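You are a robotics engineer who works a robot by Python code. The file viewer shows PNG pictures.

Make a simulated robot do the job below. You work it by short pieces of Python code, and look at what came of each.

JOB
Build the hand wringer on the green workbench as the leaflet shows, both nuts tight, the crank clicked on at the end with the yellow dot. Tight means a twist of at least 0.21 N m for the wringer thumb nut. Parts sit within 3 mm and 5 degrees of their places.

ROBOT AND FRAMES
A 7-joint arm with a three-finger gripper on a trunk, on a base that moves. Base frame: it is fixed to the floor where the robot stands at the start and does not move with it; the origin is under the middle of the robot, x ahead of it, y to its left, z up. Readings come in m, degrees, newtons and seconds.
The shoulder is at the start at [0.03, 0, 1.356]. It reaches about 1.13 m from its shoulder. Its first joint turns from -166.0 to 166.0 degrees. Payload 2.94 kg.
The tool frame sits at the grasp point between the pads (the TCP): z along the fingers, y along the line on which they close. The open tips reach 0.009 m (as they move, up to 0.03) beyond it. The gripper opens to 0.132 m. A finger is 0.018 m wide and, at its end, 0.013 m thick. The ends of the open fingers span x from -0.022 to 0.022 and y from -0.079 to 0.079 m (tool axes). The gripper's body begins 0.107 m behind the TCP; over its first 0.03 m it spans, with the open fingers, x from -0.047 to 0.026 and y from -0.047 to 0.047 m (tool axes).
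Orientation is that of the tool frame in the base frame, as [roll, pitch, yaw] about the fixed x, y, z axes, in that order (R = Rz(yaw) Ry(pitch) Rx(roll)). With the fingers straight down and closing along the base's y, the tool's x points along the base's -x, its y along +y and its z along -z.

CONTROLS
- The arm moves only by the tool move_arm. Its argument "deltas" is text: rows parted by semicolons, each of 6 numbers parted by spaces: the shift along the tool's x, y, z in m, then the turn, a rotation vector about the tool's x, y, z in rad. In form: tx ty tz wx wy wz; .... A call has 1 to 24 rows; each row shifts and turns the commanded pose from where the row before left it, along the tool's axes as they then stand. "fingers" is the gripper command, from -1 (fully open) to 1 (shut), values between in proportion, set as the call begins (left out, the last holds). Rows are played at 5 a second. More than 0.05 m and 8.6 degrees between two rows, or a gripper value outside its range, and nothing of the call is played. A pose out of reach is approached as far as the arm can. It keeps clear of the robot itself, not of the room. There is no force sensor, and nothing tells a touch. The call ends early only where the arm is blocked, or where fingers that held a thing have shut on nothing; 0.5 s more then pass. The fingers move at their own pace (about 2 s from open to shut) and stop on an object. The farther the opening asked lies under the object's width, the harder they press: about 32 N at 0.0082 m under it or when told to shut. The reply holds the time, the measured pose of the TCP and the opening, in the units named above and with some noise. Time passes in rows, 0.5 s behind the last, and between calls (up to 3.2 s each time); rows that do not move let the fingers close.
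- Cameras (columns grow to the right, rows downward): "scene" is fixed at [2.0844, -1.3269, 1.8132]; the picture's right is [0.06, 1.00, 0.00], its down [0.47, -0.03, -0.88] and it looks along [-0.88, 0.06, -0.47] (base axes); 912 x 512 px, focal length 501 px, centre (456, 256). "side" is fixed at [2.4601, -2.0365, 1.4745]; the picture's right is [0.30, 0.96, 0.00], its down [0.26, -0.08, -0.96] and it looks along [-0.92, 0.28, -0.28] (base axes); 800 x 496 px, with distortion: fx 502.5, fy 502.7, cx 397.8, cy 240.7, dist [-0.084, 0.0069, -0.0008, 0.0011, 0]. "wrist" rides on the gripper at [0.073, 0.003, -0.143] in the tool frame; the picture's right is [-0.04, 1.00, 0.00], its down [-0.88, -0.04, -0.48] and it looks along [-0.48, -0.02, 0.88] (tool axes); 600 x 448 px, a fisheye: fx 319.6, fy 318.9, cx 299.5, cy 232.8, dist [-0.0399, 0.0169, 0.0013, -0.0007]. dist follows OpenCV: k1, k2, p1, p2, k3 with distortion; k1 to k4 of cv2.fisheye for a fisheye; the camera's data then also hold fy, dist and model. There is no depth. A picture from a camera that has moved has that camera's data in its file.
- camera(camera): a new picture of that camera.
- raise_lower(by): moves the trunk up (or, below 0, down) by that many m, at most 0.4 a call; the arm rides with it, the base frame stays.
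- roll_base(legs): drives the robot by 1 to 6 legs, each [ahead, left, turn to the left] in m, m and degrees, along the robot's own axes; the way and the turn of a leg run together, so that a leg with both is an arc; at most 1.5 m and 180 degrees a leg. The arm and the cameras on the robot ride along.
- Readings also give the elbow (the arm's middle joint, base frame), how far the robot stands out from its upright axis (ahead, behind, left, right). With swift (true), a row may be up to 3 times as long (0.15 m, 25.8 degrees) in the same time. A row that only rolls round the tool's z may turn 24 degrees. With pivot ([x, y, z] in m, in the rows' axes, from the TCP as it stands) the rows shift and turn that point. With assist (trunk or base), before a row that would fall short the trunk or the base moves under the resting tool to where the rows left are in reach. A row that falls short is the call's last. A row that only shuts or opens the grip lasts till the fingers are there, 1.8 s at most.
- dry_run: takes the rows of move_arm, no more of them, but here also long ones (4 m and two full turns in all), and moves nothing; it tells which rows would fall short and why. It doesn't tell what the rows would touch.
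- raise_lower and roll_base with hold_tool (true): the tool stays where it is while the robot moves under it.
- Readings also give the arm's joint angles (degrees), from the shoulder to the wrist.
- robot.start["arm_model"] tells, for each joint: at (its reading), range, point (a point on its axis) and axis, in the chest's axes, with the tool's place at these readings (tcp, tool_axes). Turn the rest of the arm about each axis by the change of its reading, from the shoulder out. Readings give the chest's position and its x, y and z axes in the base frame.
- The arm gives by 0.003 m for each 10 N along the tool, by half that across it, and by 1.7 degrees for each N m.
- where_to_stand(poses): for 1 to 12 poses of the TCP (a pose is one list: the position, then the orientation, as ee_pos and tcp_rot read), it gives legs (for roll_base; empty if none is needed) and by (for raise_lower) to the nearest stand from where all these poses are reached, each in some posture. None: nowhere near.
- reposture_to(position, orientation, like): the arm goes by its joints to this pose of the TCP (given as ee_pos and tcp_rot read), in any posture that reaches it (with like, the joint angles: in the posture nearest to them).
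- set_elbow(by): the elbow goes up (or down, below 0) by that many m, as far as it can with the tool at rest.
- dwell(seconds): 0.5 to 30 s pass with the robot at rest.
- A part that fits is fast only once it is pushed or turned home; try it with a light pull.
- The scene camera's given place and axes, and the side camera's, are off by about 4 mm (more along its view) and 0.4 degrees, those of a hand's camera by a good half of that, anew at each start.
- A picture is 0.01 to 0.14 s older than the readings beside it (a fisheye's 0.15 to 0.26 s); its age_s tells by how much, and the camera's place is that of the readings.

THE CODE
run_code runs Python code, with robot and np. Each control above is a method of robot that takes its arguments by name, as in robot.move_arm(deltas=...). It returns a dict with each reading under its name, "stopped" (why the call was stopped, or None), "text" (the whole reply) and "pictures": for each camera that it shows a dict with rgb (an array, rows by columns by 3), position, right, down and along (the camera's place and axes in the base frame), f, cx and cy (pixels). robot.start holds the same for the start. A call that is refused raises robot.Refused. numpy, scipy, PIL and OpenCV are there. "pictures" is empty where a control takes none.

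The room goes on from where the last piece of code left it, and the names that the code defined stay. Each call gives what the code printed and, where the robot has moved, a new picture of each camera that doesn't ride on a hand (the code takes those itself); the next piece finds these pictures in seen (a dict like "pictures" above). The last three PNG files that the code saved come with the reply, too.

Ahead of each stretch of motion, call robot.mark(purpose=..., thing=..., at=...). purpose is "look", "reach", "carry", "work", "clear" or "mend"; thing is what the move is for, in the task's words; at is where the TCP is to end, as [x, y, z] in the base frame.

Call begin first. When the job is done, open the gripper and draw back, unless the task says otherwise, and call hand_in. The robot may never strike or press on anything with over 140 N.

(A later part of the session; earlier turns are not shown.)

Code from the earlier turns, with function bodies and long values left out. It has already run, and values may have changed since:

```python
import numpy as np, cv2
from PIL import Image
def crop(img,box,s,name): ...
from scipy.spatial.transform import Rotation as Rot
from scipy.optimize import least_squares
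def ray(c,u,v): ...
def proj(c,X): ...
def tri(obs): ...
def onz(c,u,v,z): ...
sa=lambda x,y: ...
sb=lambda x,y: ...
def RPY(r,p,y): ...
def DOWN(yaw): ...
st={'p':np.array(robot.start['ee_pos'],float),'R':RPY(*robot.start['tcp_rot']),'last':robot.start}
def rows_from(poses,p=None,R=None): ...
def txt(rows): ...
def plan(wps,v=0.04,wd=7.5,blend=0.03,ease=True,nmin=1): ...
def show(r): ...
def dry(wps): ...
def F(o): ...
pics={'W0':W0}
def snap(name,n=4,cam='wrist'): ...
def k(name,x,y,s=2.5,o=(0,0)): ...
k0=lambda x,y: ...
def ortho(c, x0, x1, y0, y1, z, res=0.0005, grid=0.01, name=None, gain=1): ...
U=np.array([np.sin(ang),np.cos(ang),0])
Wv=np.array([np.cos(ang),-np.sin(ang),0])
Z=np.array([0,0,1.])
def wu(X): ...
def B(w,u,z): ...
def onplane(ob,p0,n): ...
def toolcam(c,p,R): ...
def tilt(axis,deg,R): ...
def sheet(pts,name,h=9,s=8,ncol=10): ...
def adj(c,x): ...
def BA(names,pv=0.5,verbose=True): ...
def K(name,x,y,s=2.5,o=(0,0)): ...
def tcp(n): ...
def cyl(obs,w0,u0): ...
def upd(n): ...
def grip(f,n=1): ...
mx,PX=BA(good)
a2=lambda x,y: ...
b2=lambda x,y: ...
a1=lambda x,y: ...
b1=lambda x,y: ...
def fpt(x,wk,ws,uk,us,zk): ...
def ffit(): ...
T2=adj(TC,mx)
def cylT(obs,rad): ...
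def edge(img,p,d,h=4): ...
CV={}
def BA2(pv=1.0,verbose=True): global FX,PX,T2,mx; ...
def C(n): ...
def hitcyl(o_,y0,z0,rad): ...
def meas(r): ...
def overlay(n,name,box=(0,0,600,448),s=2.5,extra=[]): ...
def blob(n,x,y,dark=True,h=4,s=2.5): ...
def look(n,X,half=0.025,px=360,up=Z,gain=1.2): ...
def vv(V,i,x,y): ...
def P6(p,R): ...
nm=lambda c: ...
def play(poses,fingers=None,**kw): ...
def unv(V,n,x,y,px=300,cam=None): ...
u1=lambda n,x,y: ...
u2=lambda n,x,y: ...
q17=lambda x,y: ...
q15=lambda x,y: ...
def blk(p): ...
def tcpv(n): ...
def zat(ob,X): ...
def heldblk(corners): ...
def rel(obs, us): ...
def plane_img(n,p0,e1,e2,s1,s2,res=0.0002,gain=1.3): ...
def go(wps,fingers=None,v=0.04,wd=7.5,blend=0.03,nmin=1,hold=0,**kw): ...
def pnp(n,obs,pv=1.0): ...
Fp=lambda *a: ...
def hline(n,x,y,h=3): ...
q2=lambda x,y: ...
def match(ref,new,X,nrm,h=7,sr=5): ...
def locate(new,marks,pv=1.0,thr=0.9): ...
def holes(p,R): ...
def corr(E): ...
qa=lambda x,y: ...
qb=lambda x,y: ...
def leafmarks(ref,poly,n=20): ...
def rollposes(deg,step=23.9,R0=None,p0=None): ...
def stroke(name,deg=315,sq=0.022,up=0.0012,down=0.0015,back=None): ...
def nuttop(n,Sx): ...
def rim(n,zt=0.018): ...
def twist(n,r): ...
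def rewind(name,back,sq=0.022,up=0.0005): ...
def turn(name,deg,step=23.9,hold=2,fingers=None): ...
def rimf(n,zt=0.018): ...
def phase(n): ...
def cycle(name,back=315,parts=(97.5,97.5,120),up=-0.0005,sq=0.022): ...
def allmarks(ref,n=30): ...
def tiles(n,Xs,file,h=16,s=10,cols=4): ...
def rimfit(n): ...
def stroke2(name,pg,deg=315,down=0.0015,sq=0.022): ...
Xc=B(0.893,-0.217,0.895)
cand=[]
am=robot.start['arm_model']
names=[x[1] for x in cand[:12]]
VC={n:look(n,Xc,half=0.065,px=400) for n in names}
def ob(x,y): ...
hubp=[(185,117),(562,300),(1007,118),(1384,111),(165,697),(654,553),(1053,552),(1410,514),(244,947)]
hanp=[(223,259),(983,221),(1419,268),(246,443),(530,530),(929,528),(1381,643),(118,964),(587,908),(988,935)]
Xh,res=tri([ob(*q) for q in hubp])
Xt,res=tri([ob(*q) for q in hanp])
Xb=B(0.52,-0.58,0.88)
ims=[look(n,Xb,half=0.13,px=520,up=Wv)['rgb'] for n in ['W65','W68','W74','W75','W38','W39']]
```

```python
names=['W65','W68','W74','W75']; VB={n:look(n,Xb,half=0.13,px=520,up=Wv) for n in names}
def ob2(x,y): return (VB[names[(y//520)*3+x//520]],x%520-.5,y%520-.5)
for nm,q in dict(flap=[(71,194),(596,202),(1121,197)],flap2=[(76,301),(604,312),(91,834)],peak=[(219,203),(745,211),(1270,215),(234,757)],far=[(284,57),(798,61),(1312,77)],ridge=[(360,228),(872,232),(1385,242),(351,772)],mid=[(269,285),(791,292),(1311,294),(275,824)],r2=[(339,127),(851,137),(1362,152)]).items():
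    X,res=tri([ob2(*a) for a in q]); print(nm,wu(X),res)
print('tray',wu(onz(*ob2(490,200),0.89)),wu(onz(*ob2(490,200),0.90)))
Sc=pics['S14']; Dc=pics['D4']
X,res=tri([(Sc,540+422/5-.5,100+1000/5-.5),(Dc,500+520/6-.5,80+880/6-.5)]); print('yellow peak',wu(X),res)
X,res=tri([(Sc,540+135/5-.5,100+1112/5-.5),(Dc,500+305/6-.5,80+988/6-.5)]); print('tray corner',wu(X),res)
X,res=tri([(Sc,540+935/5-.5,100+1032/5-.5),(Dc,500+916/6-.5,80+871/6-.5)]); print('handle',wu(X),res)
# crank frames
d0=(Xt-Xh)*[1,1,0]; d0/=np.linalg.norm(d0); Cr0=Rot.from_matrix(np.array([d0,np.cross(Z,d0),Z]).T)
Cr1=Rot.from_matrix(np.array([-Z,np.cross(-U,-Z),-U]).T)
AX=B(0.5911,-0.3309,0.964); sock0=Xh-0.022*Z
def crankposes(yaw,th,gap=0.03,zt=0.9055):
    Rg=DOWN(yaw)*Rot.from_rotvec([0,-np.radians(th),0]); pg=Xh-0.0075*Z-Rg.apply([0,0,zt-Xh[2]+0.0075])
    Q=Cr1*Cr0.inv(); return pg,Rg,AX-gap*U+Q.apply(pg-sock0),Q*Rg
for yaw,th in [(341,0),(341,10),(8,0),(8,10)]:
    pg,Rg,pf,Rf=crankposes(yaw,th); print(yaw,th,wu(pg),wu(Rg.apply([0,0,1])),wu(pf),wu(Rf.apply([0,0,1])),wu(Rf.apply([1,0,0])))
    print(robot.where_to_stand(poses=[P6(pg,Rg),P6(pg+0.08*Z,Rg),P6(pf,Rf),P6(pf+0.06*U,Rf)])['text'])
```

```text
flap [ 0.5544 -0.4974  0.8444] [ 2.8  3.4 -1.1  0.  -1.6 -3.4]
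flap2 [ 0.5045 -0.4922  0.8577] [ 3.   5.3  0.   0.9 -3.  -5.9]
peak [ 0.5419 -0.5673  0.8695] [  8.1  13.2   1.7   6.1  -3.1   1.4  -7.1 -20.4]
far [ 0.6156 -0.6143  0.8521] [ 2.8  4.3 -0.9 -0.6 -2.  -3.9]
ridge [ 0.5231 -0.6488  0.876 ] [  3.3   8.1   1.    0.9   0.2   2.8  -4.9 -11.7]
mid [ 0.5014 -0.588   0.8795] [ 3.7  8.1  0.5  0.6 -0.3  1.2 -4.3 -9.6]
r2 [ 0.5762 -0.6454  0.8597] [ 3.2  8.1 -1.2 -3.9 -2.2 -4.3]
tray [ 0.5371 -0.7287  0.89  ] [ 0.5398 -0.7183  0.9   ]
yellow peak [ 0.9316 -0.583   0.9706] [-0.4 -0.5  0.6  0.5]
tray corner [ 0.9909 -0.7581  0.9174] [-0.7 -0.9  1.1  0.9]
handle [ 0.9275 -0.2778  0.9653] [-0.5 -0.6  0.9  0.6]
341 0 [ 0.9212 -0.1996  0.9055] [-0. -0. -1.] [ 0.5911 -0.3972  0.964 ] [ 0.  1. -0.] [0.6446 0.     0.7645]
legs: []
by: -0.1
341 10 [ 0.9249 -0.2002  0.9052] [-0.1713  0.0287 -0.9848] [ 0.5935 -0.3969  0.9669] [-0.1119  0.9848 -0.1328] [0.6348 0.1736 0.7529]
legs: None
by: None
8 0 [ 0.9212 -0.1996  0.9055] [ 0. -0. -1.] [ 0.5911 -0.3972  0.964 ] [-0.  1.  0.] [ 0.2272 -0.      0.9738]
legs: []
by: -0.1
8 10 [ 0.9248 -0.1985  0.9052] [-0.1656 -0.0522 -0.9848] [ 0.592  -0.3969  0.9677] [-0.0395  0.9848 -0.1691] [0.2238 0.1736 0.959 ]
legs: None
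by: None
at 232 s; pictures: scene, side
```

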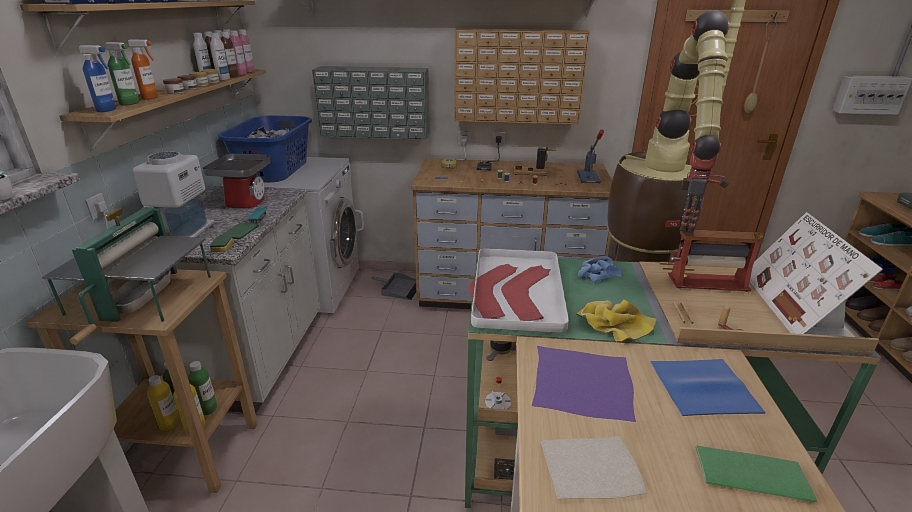

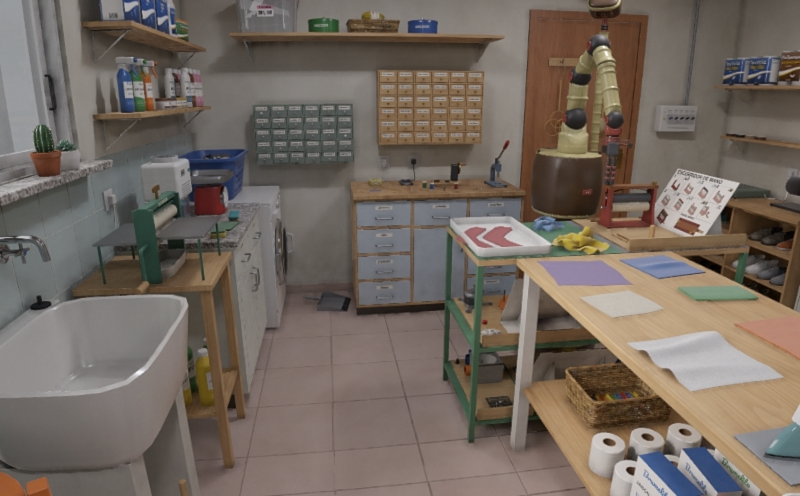

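```python
AP=np.array(am['point']); AA=np.array(am['axis']); AT=np.array(am['at']); AR=np.array(am['range'])
def fk(q,chest=None,axes=None):
    chest=np.array(st['last']['chest position']) if chest is None else chest; A=np.array(st['last']['chest axes']).T if axes is None else axes
    R=np.eye(3); t=np.zeros(3); pts=[]
    for i in range(7):
        pts.append(R@AP[i]+t); Q=Rot.from_rotvec(AA[i]/np.linalg.norm(AA[i])*np.radians(q[i]-AT[i])).as_matrix()
        t=t+R@(AP[i]-Q@AP[i]); R=R@Q
    return chest+A@(R@am['tcp']+t),Rot.from_matrix(A@R@np.array(am['tool_axes']).T),chest+np.array(pts)@A.T
def ik(p,R,q0,chest=None,j3=None):
    def f(q):
        a,b,_=fk(q,chest); return np.r_[(a-p)*1000,np.degrees((b*R.inv()).as_rotvec())*5,0.05*(q[2]-(0.31*q[3] if j3 is None else j3))]
    s=least_squares(f,q0); return s.x,np.abs(s.fun[:6]).max()
q=np.array(st['last']['joint angles']); print(wu(fk(q)[0]),meas(st['last']))
ch=np.array(st['last']['chest position'])
for yaw,j7 in [(341,-165),(8,168)]:
    pg,Rg,pf,Rf=crankposes(yaw,0)
    for dz in (0,-0.1):
        c_=ch+dz*Z
        print(yaw,dz,'grip',*[np.round(x,1) for x in ik(pg,Rg,[4,65,17,50,0,46,j7],c_)])
        for g in (0,0.05,-0.03): 
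            qq,e=ik(pf+g*U,Rf,[45,35,27,85,80,100,50],c_); print('   final',g,qq.round(1),round(e,2),'elbow',wu(fk(qq,c_)[2][3]))
pg,Rg,pf,Rf=crankposes(8,0)
dry([(st['p']+0.04*Z,None),(pg+0.1*Z,Rg),(pg,Rg),(pg+0.15*Z,Rg),(pf+0.08*Z,Rf),(pf,Rf),(pf+0.05*U,Rf)]);
```

```text
[ 0.5721 -0.2937  1.1068] [ 0.5744 -0.2961  1.1041]
341 0 grip [   3.7   71.5   13.8   44.4    0.3   50.3 -165.1] 0.0
   final 0 [ 50.1  75.9  20.6  66.6  50.4 101.1  53. ] 0.0 elbow [ 0.471  -0.5594  1.3467]
   final 0.05 [46.3 73.6 22.2 71.7 53.7 97.7 50.1] 0.0 elbow [ 0.4881 -0.5357  1.3579]
   final -0.03 [ 52.2  77.6  19.6  63.1  48.8 103.5  54.8] 0.0 elbow [ 0.4608 -0.5719  1.338 ]
341 -0.1 grip [   3.7   60.8   15.3   49.4    0.2   54.4 -165.1] 0.0
   final 0 [ 50.2  61.7  23.6  76.1  50.7 102.2  54.3] 0.0 elbow [ 0.4625 -0.5519  1.3418]
   final 0.05 [46.3 59.3 25.1 81.  53.9 98.9 51.7] 0.0 elbow [ 0.4771 -0.5272  1.353 ]
   final -0.03 [ 52.3  63.4  22.6  72.8  49.  104.5  55.9] 0.0 elbow [ 0.4541 -0.5655  1.3334]
8 0 grip [  3.7  71.5  13.8  44.4   0.3  50.3 167.9] 0.0
   final 0 [ 50.1  75.9  20.6  66.6  50.4 101.1  26. ] 0.0 elbow [ 0.471  -0.5594  1.3467]
   final 0.05 [46.3 73.6 22.2 71.7 53.7 97.7 23.1] 0.0 elbow [ 0.4881 -0.5357  1.3579]
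   final -0.03 [ 52.2  77.6  19.6  63.1  48.8 103.5  27.8] 0.0 elbow [ 0.4608 -0.5719  1.338 ]
8 -0.1 grip [  3.7  60.8  15.3  49.4   0.2  54.4 167.9] 0.0
   final 0 [ 50.2  61.7  23.6  76.1  50.7 102.2  27.3] 0.0 elbow [ 0.4625 -0.552   1.3418]
   final 0.05 [46.3 59.3 25.1 81.  53.9 98.9 24.7] 0.0 elbow [ 0.4771 -0.5273  1.353 ]
   final -0.03 [ 52.3  63.4  22.6  72.8  49.  104.5  28.9] 0.0 elbow [ 0.4541 -0.5655  1.3334]
every row is in reach
at 232 s; pictures: scene, side
```

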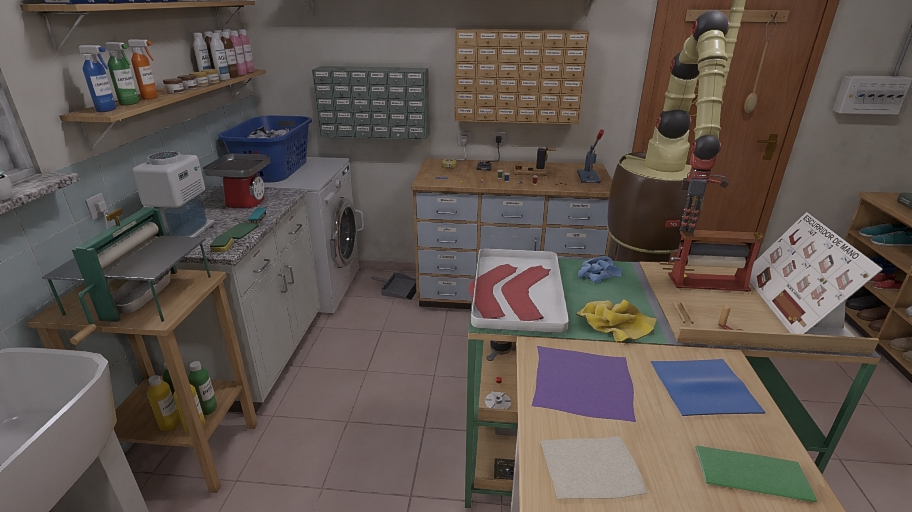

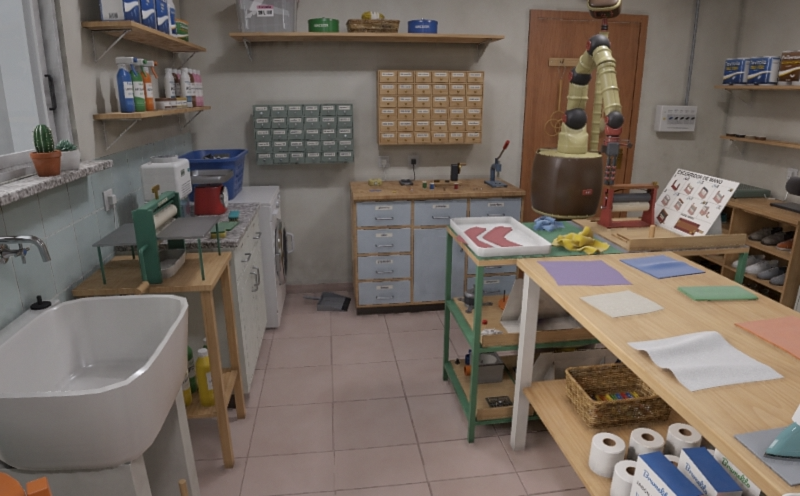

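```python
FO=[]
for x,y in [(848,411),(903,411),(963,452),(1005,505),(1062,585)]:
    X=onplane((T2,x/2.5-.5,y/2.5-.5),np.array([0.022,0,0]),np.array([1.,0,0])); FO.append(X); print(X.round(4),'from pad',round(X[1]-0.0229,4))
# rail seen in W62, W63
for n in ['W62','W63','W17','W32']:
    c=C(n); out=[]
    for uu in (-0.22,-0.2,-0.18):
        uv=proj(c,B(0.9525,uu,0.911)); dv=proj(c,B(0.9535,uu,0.911))-uv; e=edge(c['rgb'],uv,dv,h=4); out.append(wu(onz(c,*e,0.911))[0])
    print(n,out)
for yaw in (5,8,341,345):
    R=DOWN(yaw); 
    print(yaw,[round(wu(Xh+R.apply([0.022,X[1]-0.0229+0.016,0]))[0],4) for X in FO],[round(0.9055-X[2],3) for X in FO])
for yaw in (6,5,4):
    pg,Rg,pf,Rf=crankposes(yaw,0); dry([(st['p']+0.04*Z,None),(pg+0.1*Z,Rg),(pg,Rg)])
```

```text
[0.022  0.0233 0.026 ] from pad 0.0004
[0.022  0.0355 0.0253] from pad 0.0126
[ 0.022   0.0422 -0.0031] from pad 0.0193
[ 0.022   0.0428 -0.0291] from pad 0.0199
[ 0.022   0.0429 -0.0562] from pad 0.02
W62 [np.float64(0.9531), np.float64(0.9531), np.float64(0.9533)]
W63 [np.float64(0.9553), np.float64(0.955), np.float64(0.9553)]
W17 [np.float64(0.9531), np.float64(0.9533), np.float64(0.9532)]
W32 [np.float64(0.9535), np.float64(0.9534), np.float64(0.9535)]
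5 [np.float64(0.9466), np.float64(0.9496), np.float64(0.9513), np.float64(0.9515), np.float64(0.9515)] [np.float64(0.879), np.float64(0.88), np.float64(0.909), np.float64(0.935), np.float64(0.962)]
8 [np.float64(0.9471), np.float64(0.9508), np.float64(0.9528), np.float64(0.953), np.float64(0.953)] [np.float64(0.879), np.float64(0.88), np.float64(0.909), np.float64(0.935), np.float64(0.962)]
341 [np.float64(0.9402), np.float64(0.9381), np.float64(0.9371), np.float64(0.937), np.float64(0.9369)] [np.float64(0.879), np.float64(0.88), np.float64(0.909), np.float64(0.935), np.float64(0.962)]
345 [np.float64(0.9415), np.float64(0.9403), np.float64(0.9397), np.float64(0.9396), np.float64(0.9396)] [np.float64(0.879), np.float64(0.88), np.float64(0.909), np.float64(0.935), np.float64(0.962)]
every row is in reach
every row is in reach
every row is in reach
at 232 s; pictures: scene, side
```

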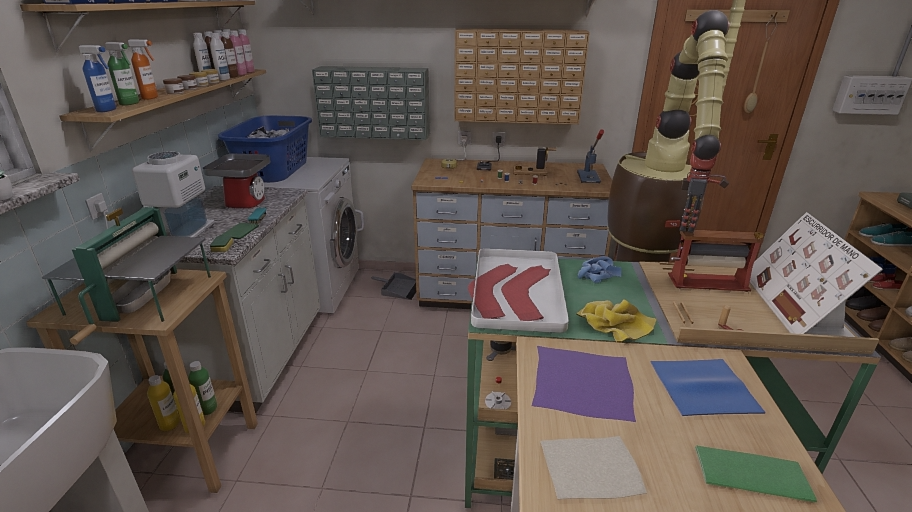

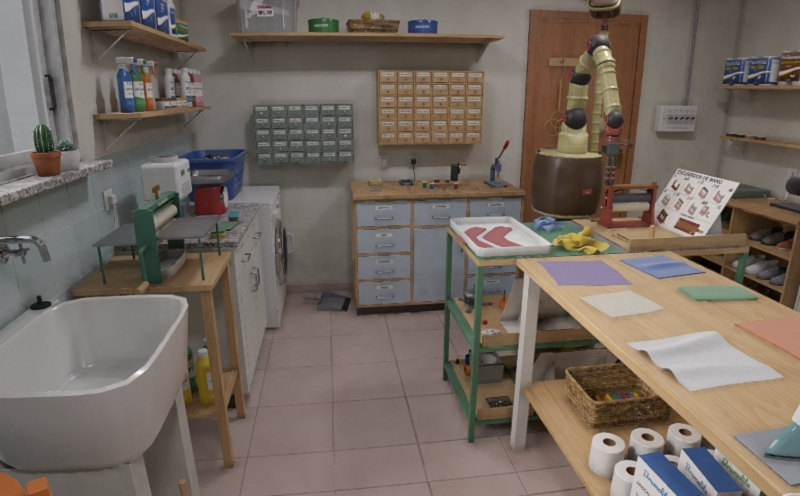

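```python
robot.mark(purpose='clear',thing='second wringer thumb nut',at=list(st['p']+0.04*Z))
r=grip(F(0.034)); snap('W76'); print('relaxed twist',twist('W76',r))
Rg=DOWN(5.5); pg=Xh+B(-0.001,0.0005,0); pg[2]=0.905; pre=pg+0.048*Z
robot.mark(purpose='reach',thing='crank',at=list(pg))
p0=st['p'].copy()
r=go([(p0+0.04*Z,None),(B(0.70,-0.262,1.13),DOWN(38)),(pre+0.07*Z,Rg),(pre,Rg)],hold=3)
snap('W77')
overlay('W77','a.png',extra=[Xh,Xt,B(0.9532,-0.2,0.911),B(0.9532,-0.25,0.911),B(0.9532,-0.15,0.911),PX['leafBR'],PX['nutpic2'],PX['nutpic'],PX['baseLH'],PX['baseRH']])
```

```text
t 233.1 wuz [ 0.5735 -0.2971  1.1054] err [ 0.1 -1.   1.4] deg [ 0.   0.  -0.1] open 0.0337 J [11.7, 5.3, 36.2, 110.7, 0.2, 27.7, 106.4]
relaxed twist 0.07
t 237.2 wuz [ 0.9203 -0.1993  0.9521] err [ 0.1 -0.2 -0.9] deg [-0.12  0.07  0.2 ] open 0.0341 J [3.3, 63.6, 16.9, 48.1, 0.0, 51.0, 170.7]
at 237 s; pictures: scene, side, a.png
```

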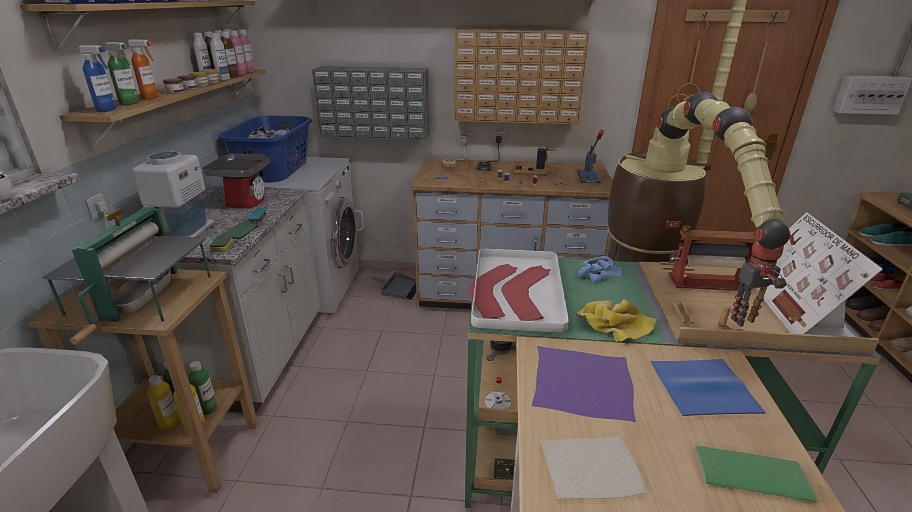

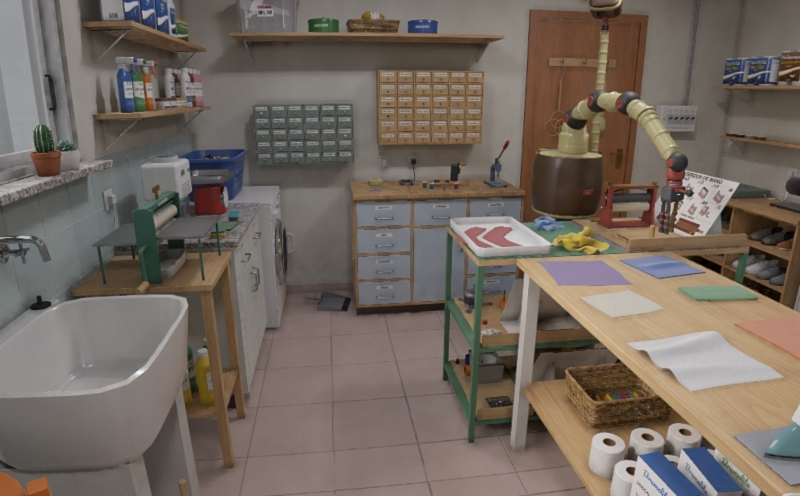

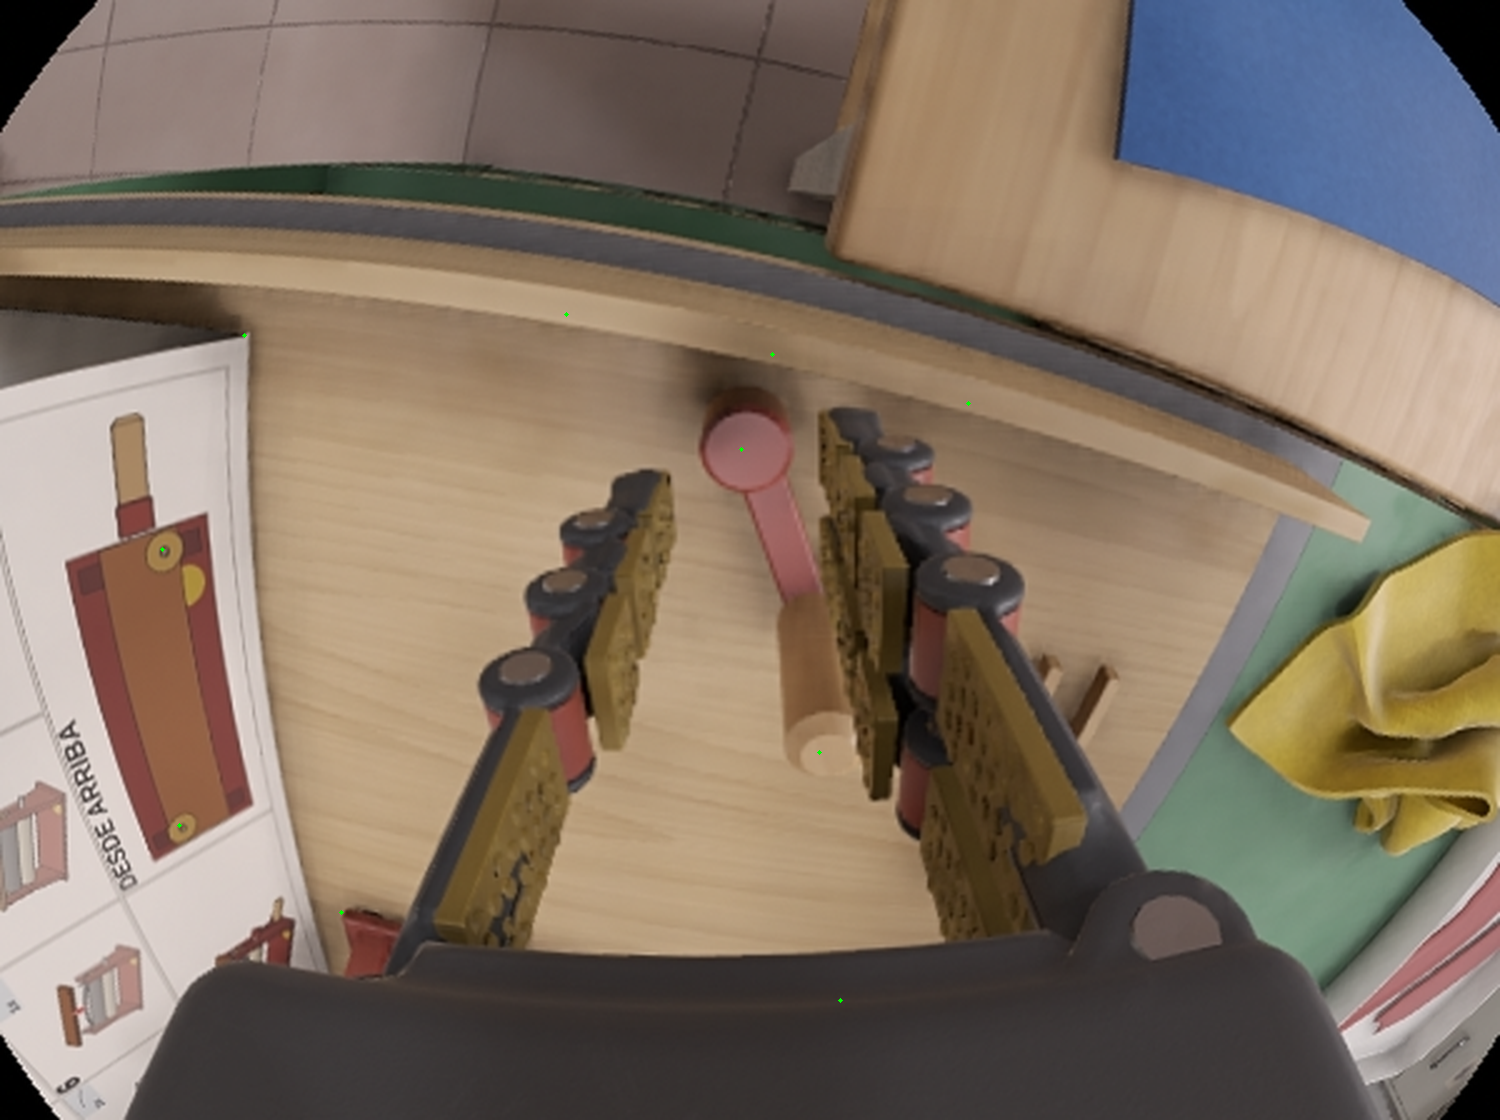

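```python
def circ(n,c0,rad,angs,h=3):
    im=pics[n]['rgb']; return np.array([edge(im,np.array(c0)+np.array(rad)*[np.cos(a),np.sin(a)],[np.cos(a),np.sin(a)],h=h) for a in np.radians(angs)])
p,R=pnp('W77',[(Xh,k('W77',746,451)),(PX['leafBR'],k('W77',248,335)),(PX['nutpic2'],k('W77',164.5,551.5)),(PX['nutpic'],k('W77',181,828)),(Xt,k('W77',824,755))])
print(wu(p),'hub in tool',R.inv().apply(Xh-p).round(4))
c=C('W77'); E=[]
for uu in (-0.17,-0.19,-0.2):
    uv=proj(c,B(0.9516,uu,0.914)); dv=proj(c,B(0.9526,uu,0.914))-uv; e=edge(c['rgb'],uv,dv,h=3); E.append(e); print([wu(onz(c,*e,z))[0] for z in (0.911,0.914,0.917)])
for n in ['W17','W32']:
    c=C(n); uv=proj(c,B(0.9532,-0.2,0.911)); print(n,[wu(onz(c,*uv,z))[0] for z in (0.911,0.914,0.917)])
print('knuckle w',[wu(p+R.apply([0.022,X[1]-0.0229+0.017,X[2]]))[0] for X in FO])
crop(pics['W77']['rgb'],(250,110,400,230),8,'a.png')
```

```text
W77 pnp [-0.9  0.1  0.6  2.6 -1.   0.2] [ 0.   0.2 -0.5  0.6 -0.  -0.3  0.1 -0.3  0.1 -0.1]
[ 0.9205 -0.2001  0.9536] hub in tool [ 0.0008 -0.0004  0.0624]
[np.float64(0.9509), np.float64(0.9515), np.float64(0.9521)]
[np.float64(0.9507), np.float64(0.9513), np.float64(0.952)]
[np.float64(0.9512), np.float64(0.9518), np.float64(0.9524)]
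W17 [np.float64(0.9532), np.float64(0.9514), np.float64(0.9495)]
W32 [np.float64(0.9532), np.float64(0.9513), np.float64(0.9494)]
knuckle w [np.float64(0.9463), np.float64(0.9495), np.float64(0.9512), np.float64(0.9514), np.float64(0.9514)]
at 237 s; pictures: a.png
```

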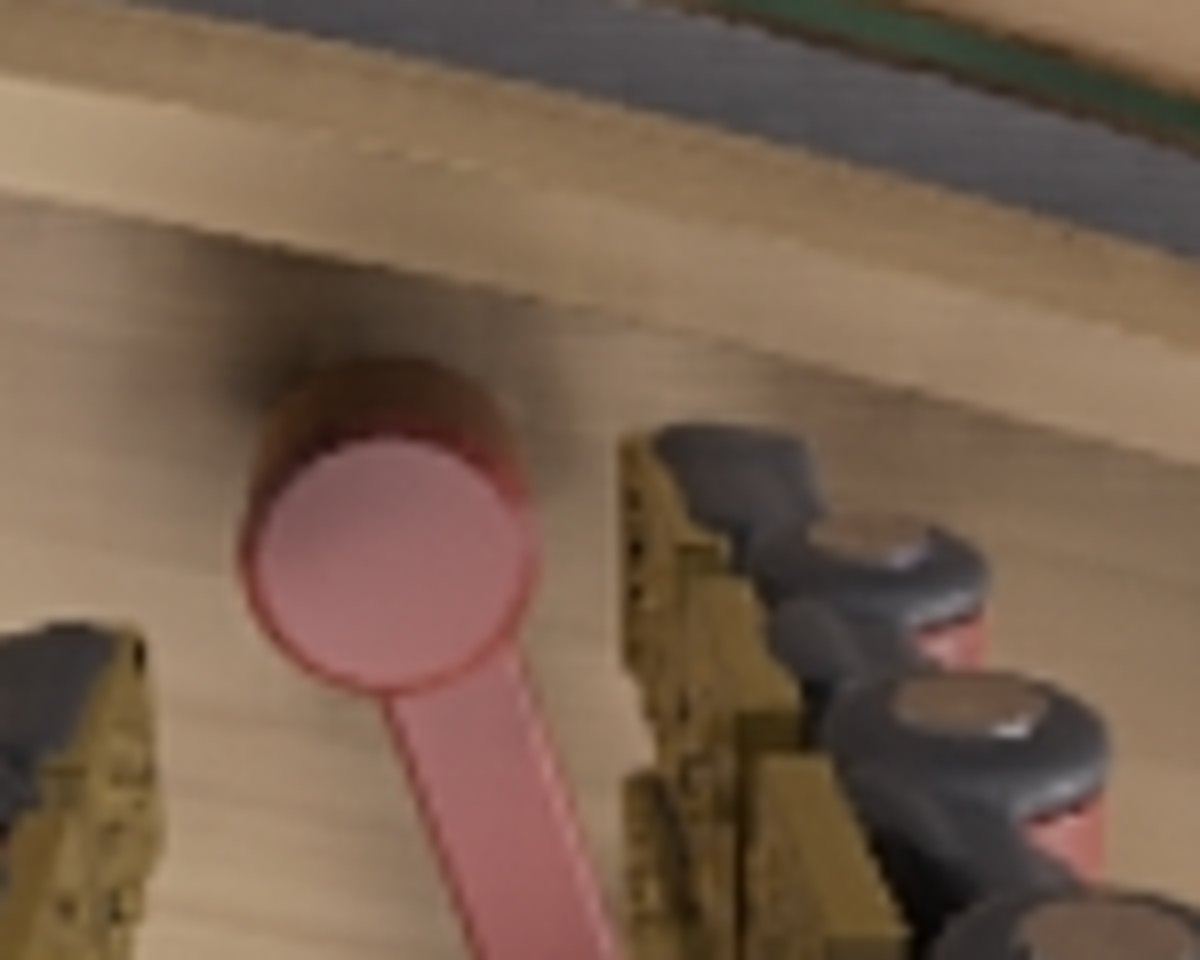

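```python
tgt=st['p']+st['R'].apply([-0.0012,-0.001,0]); tgt[2]=0.9047; Rg=DOWN(4.0)
r=go([(tgt+0.04*Z,Rg),(tgt,Rg)],fingers=F(0.0308),v=0.01,blend=0.004,hold=2)
snap('W78'); crop(pics['W78']['rgb'],(220,120,420,380),5,'a.png'); print(wu(tcp('W78')[0]))
```

```text
t 239.4 wuz [ 0.9185 -0.1997  0.9063] err [-0.3 -1.3  1.6] deg [-0.05  0.19  0.1 ] open 0.0309 J [3.3, 68.6, 16.8, 45.0, -0.1, 49.4, 172.5]
[ 0.919  -0.1999  0.9055]
at 239 s; pictures: scene, side, a.png
```

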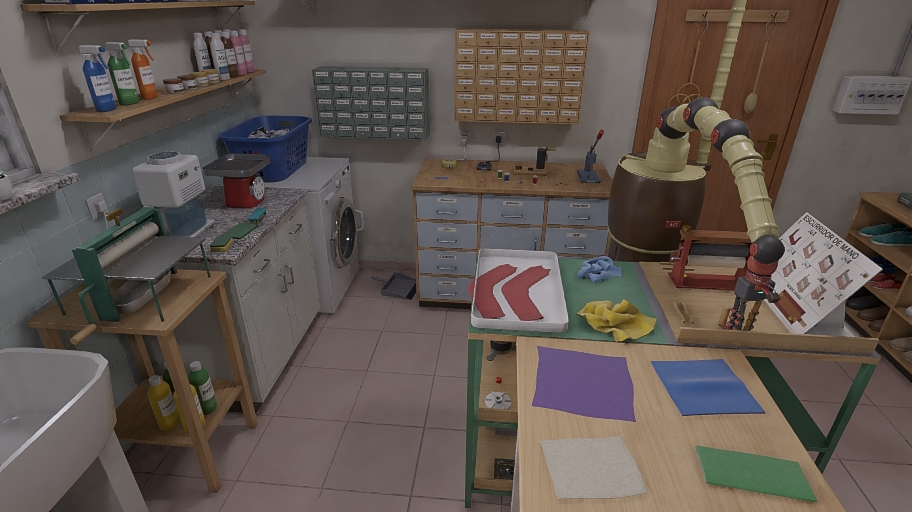

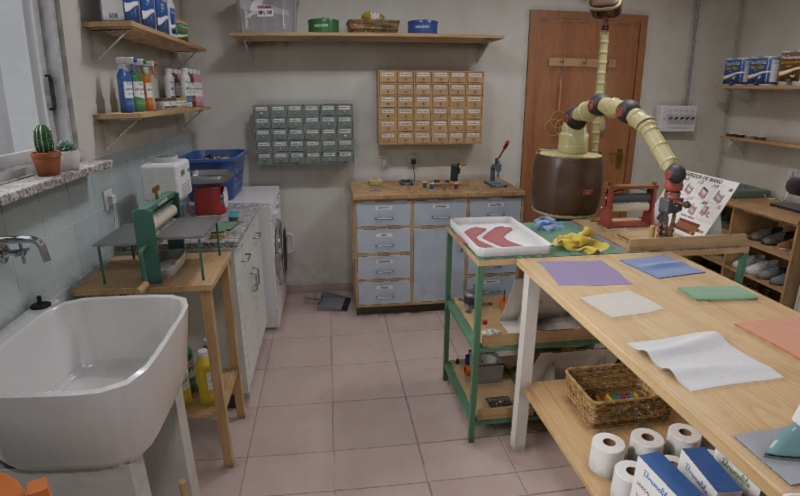

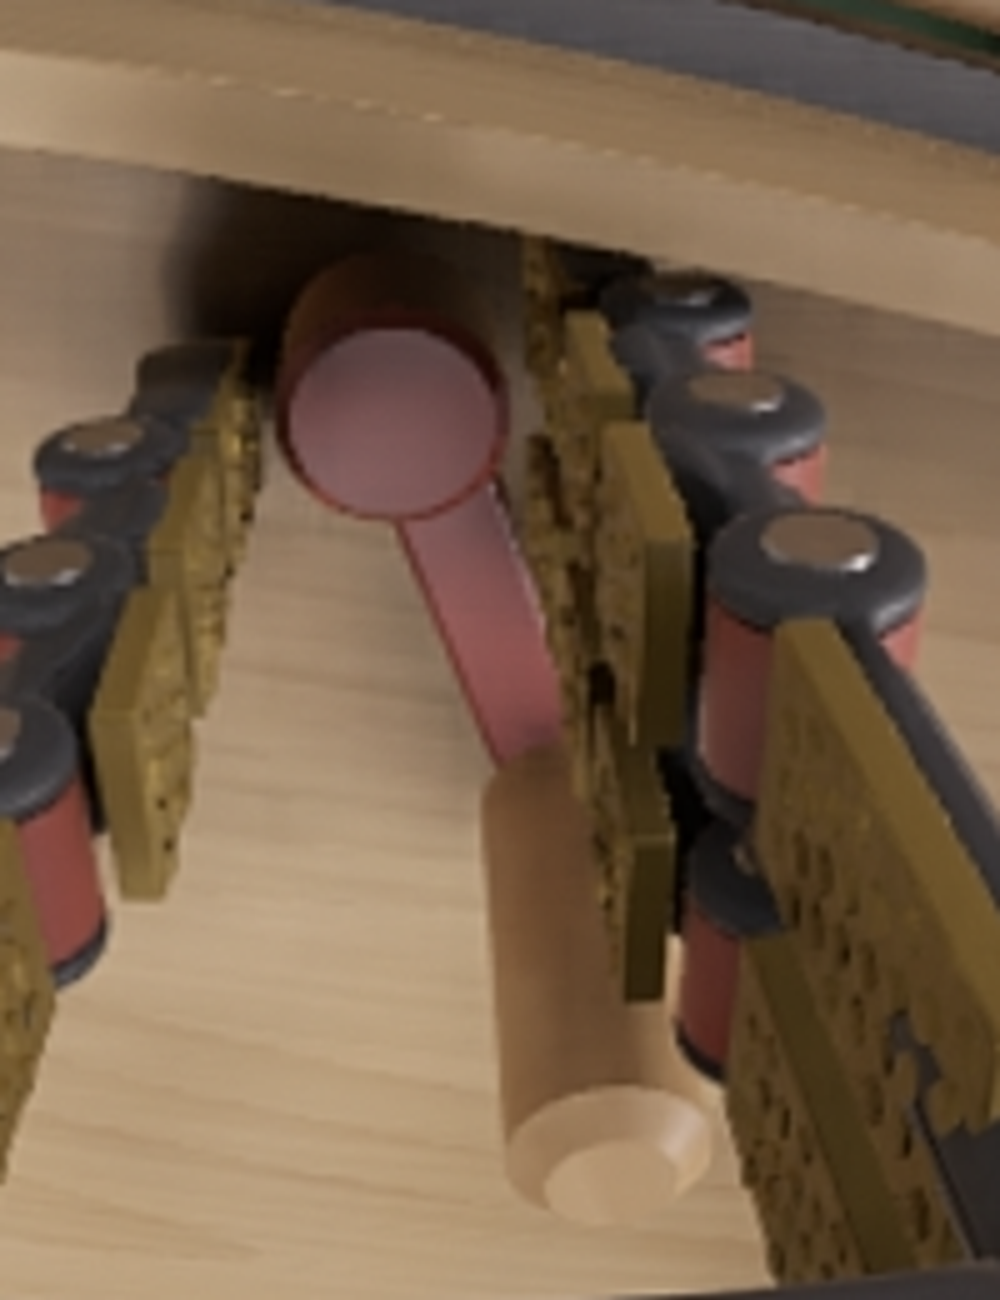

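```python
r=grip(1.0); snap('W79')
crop(np.hstack([pics[x]['rgb'][150:380,250:390] for x in ['W78','W79']]),(0,0,280,230),5,'a.png')
p,R=tcpv('W78'); print(R.inv().apply(Xh-p).round(4),R.inv().apply(Xt-p).round(4),proj(C('W78'),Xh),proj(C('W78'),Xt))
```

```text
t 240.6 wuz [ 0.9183 -0.1996  0.9068] err [-0.4 -1.1  2.1] deg [-0.17 -0.14 -0.1 ] open 0.0253 J [3.3, 68.2, 17.1, 45.5, -0.2, 48.6, 172.6]
[0.0023 0.0002 0.0143] [-0.0589  0.0191 -0.0394] [298.62420308 206.29402989] [340.52396355 357.73469732]
at 241 s; pictures: scene, side, a.png
```

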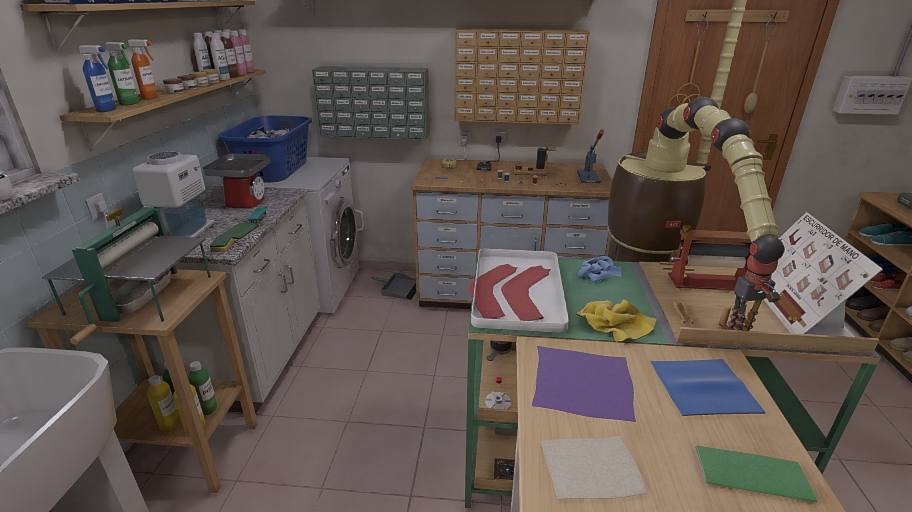

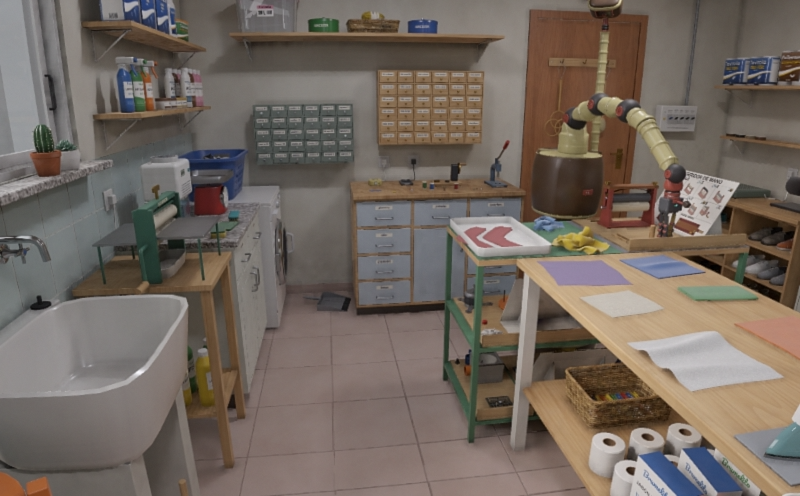

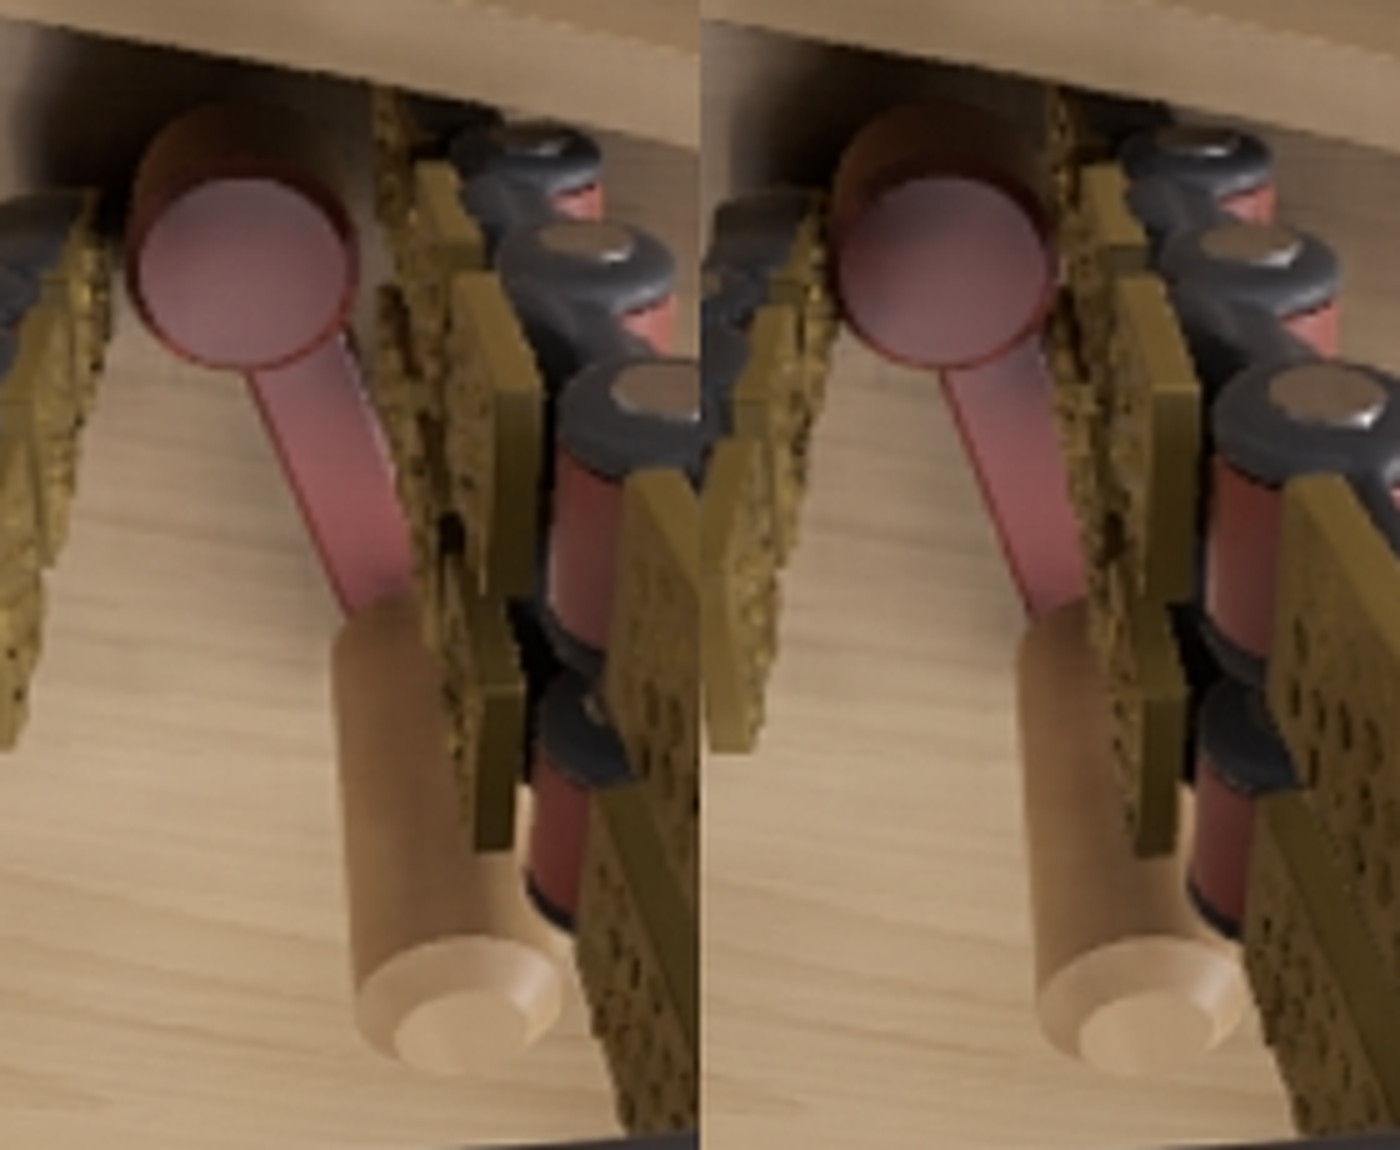

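```python
print(robot.camera(camera='wrist')['text'])
snap('W80',n=8)
im=np.hstack([pics[x]['rgb'][160:260,260:340] for x in ['W78','W80']]); im=(255*(im/255.)**0.6).astype(np.uint8)
crop(im,(0,0,160,100),10,'a.png')
crop(np.hstack([pics[x]['rgb'][150:380,250:390] for x in ['W79','W80','W75']]),(0,0,420,230),4,'b.png')
VC={n:look(n,Xc,half=0.055,px=800) for n in ['W63','W39']}
e=Xh+d0*0.0705
print(wu(onplane((VC['W39'],372,726),e,d0)),wu(onplane((VC['W39'],372,700),e,d0)))
nn=np.cross(Z,d0); e=Xh+nn*0.007
print(wu(onplane((VC['W63'],517,412),e,nn)),wu(onplane((VC['W63'],519,440),e,nn)))
```

```text
taken
[ 0.8602 -0.235   0.8694] [ 0.8602 -0.235   0.874 ]
[ 0.9152 -0.2113  0.8776] [ 0.9164 -0.2106  0.8702]
at 241 s; pictures: a.png, b.png
```

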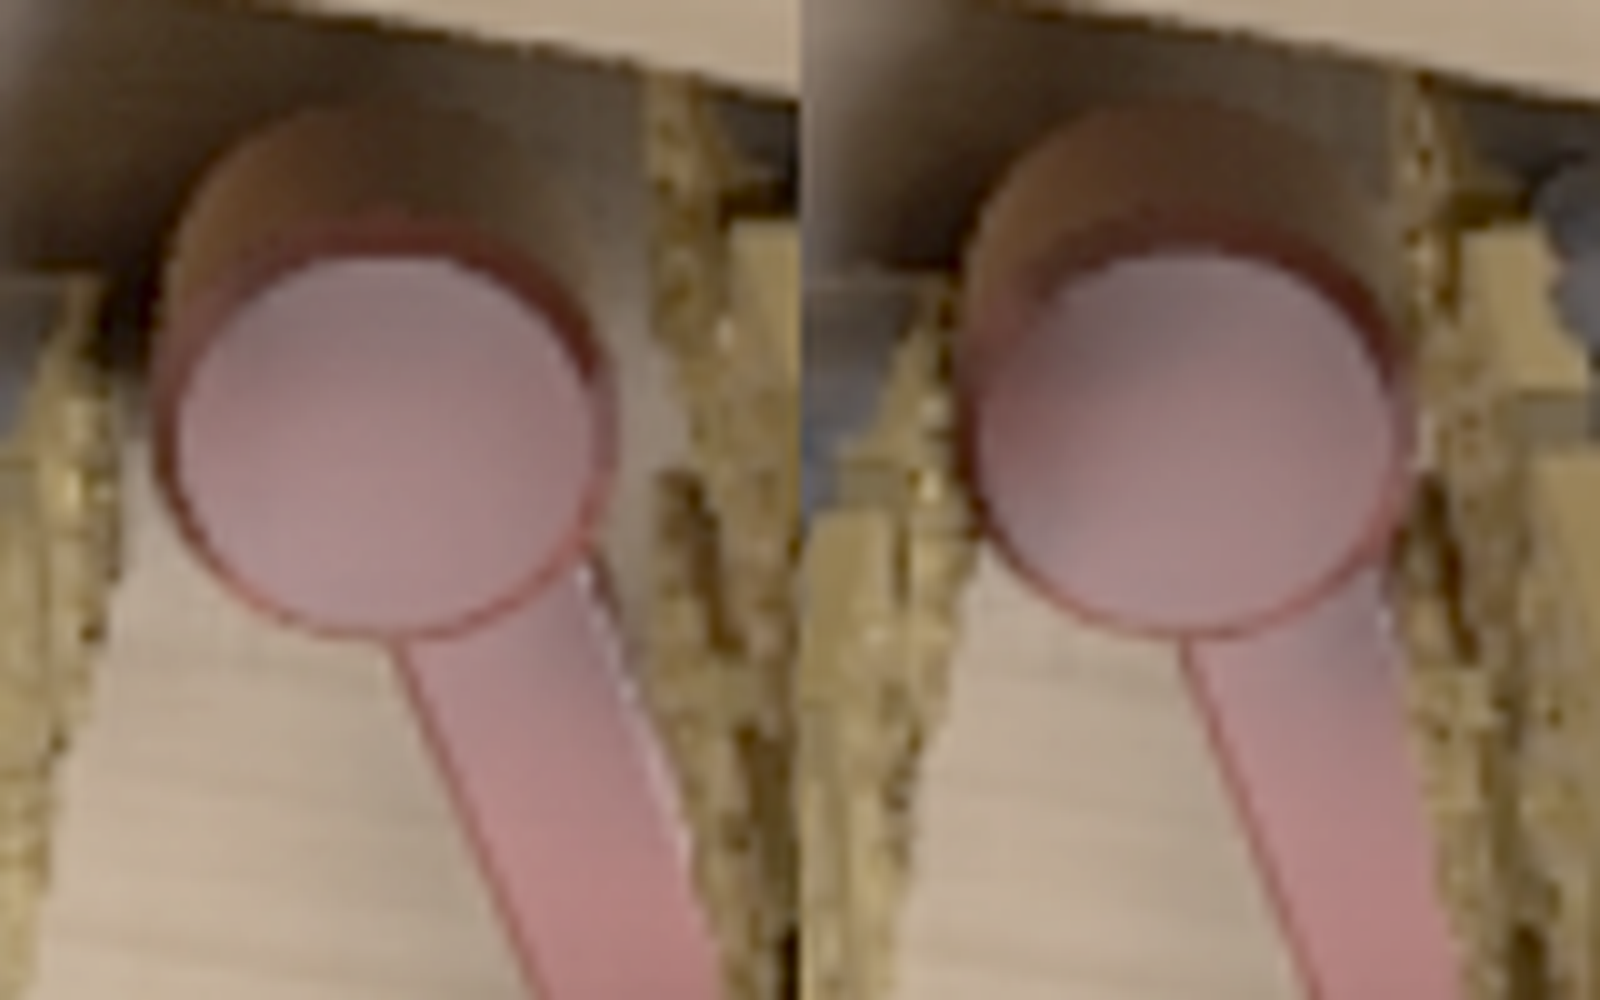

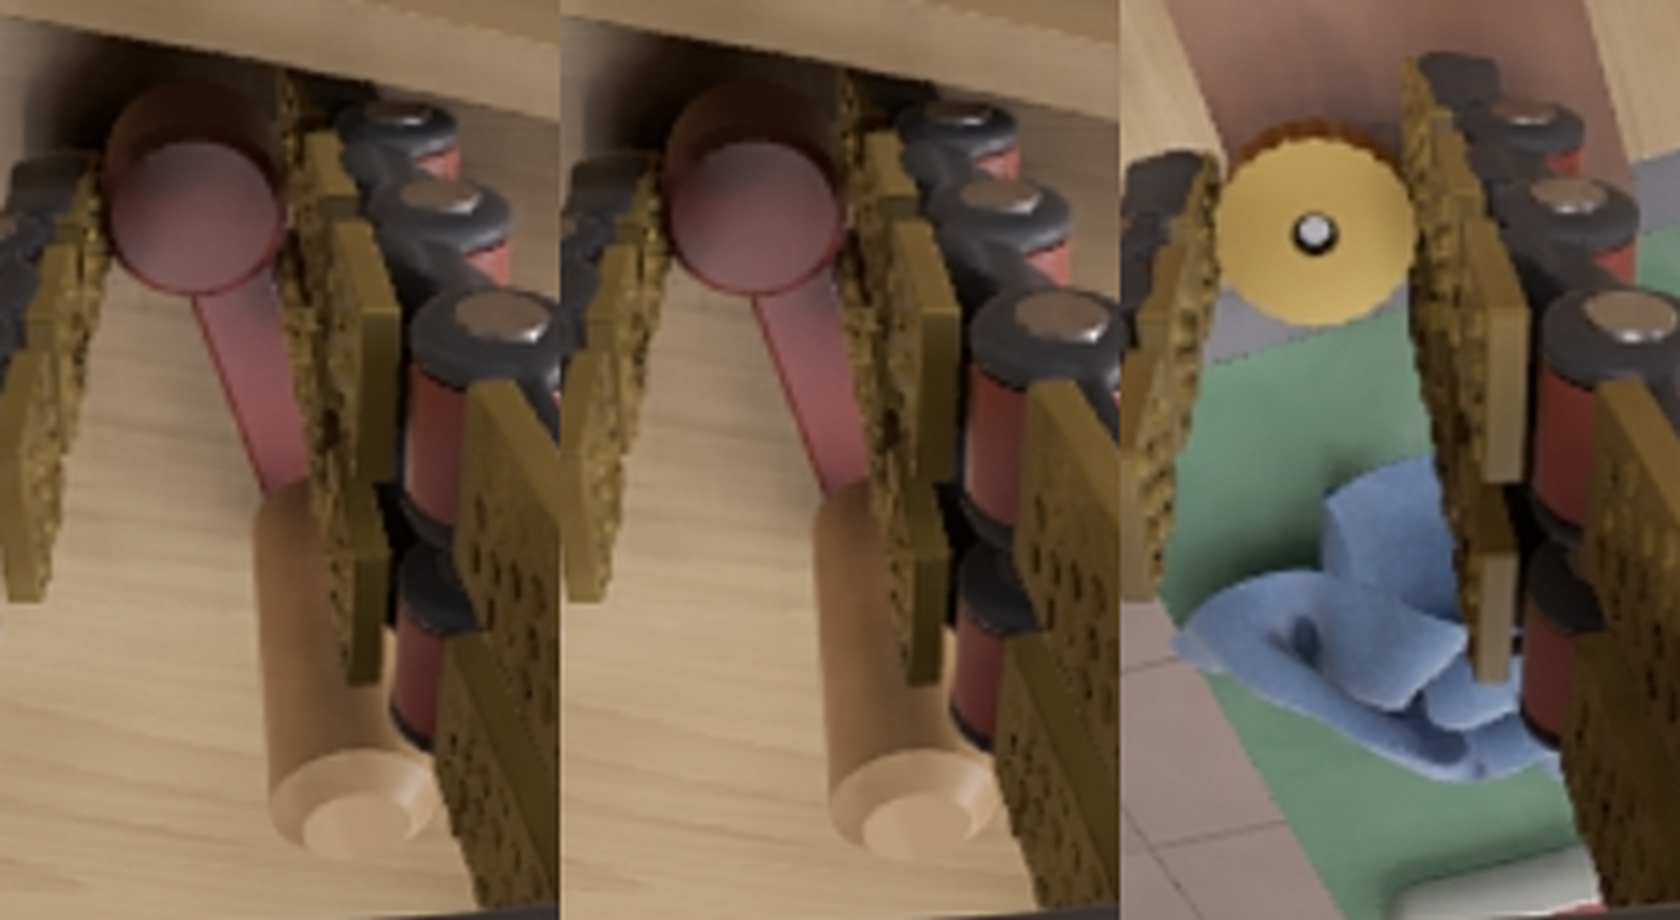

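```python
robot.mark(purpose='carry',thing='crank',at=list(AX-0.036*U))
r=go([(st['p']+B(-0.003,0,0.02),None),(st['p']+B(-0.012,-0.004,0.06),DOWN(6))],v=0.02,blend=0.01,hold=1); snap('W81')
crop(np.hstack([pics[x]['rgb'][150:380,250:390] for x in ['W80','W81']]),(0,0,280,230),5,'a.png')
```

```text
t 242.0 wuz [ 0.9053 -0.2039  0.9645] err [-1.5 -1.4 -0.2] deg [-0.17 -0.15  0.3 ] open 0.0253 J [3.5, 59.2, 19.1, 52.4, -0.1, 48.8, 170.1]
at 242 s; pictures: scene, side, a.png
```

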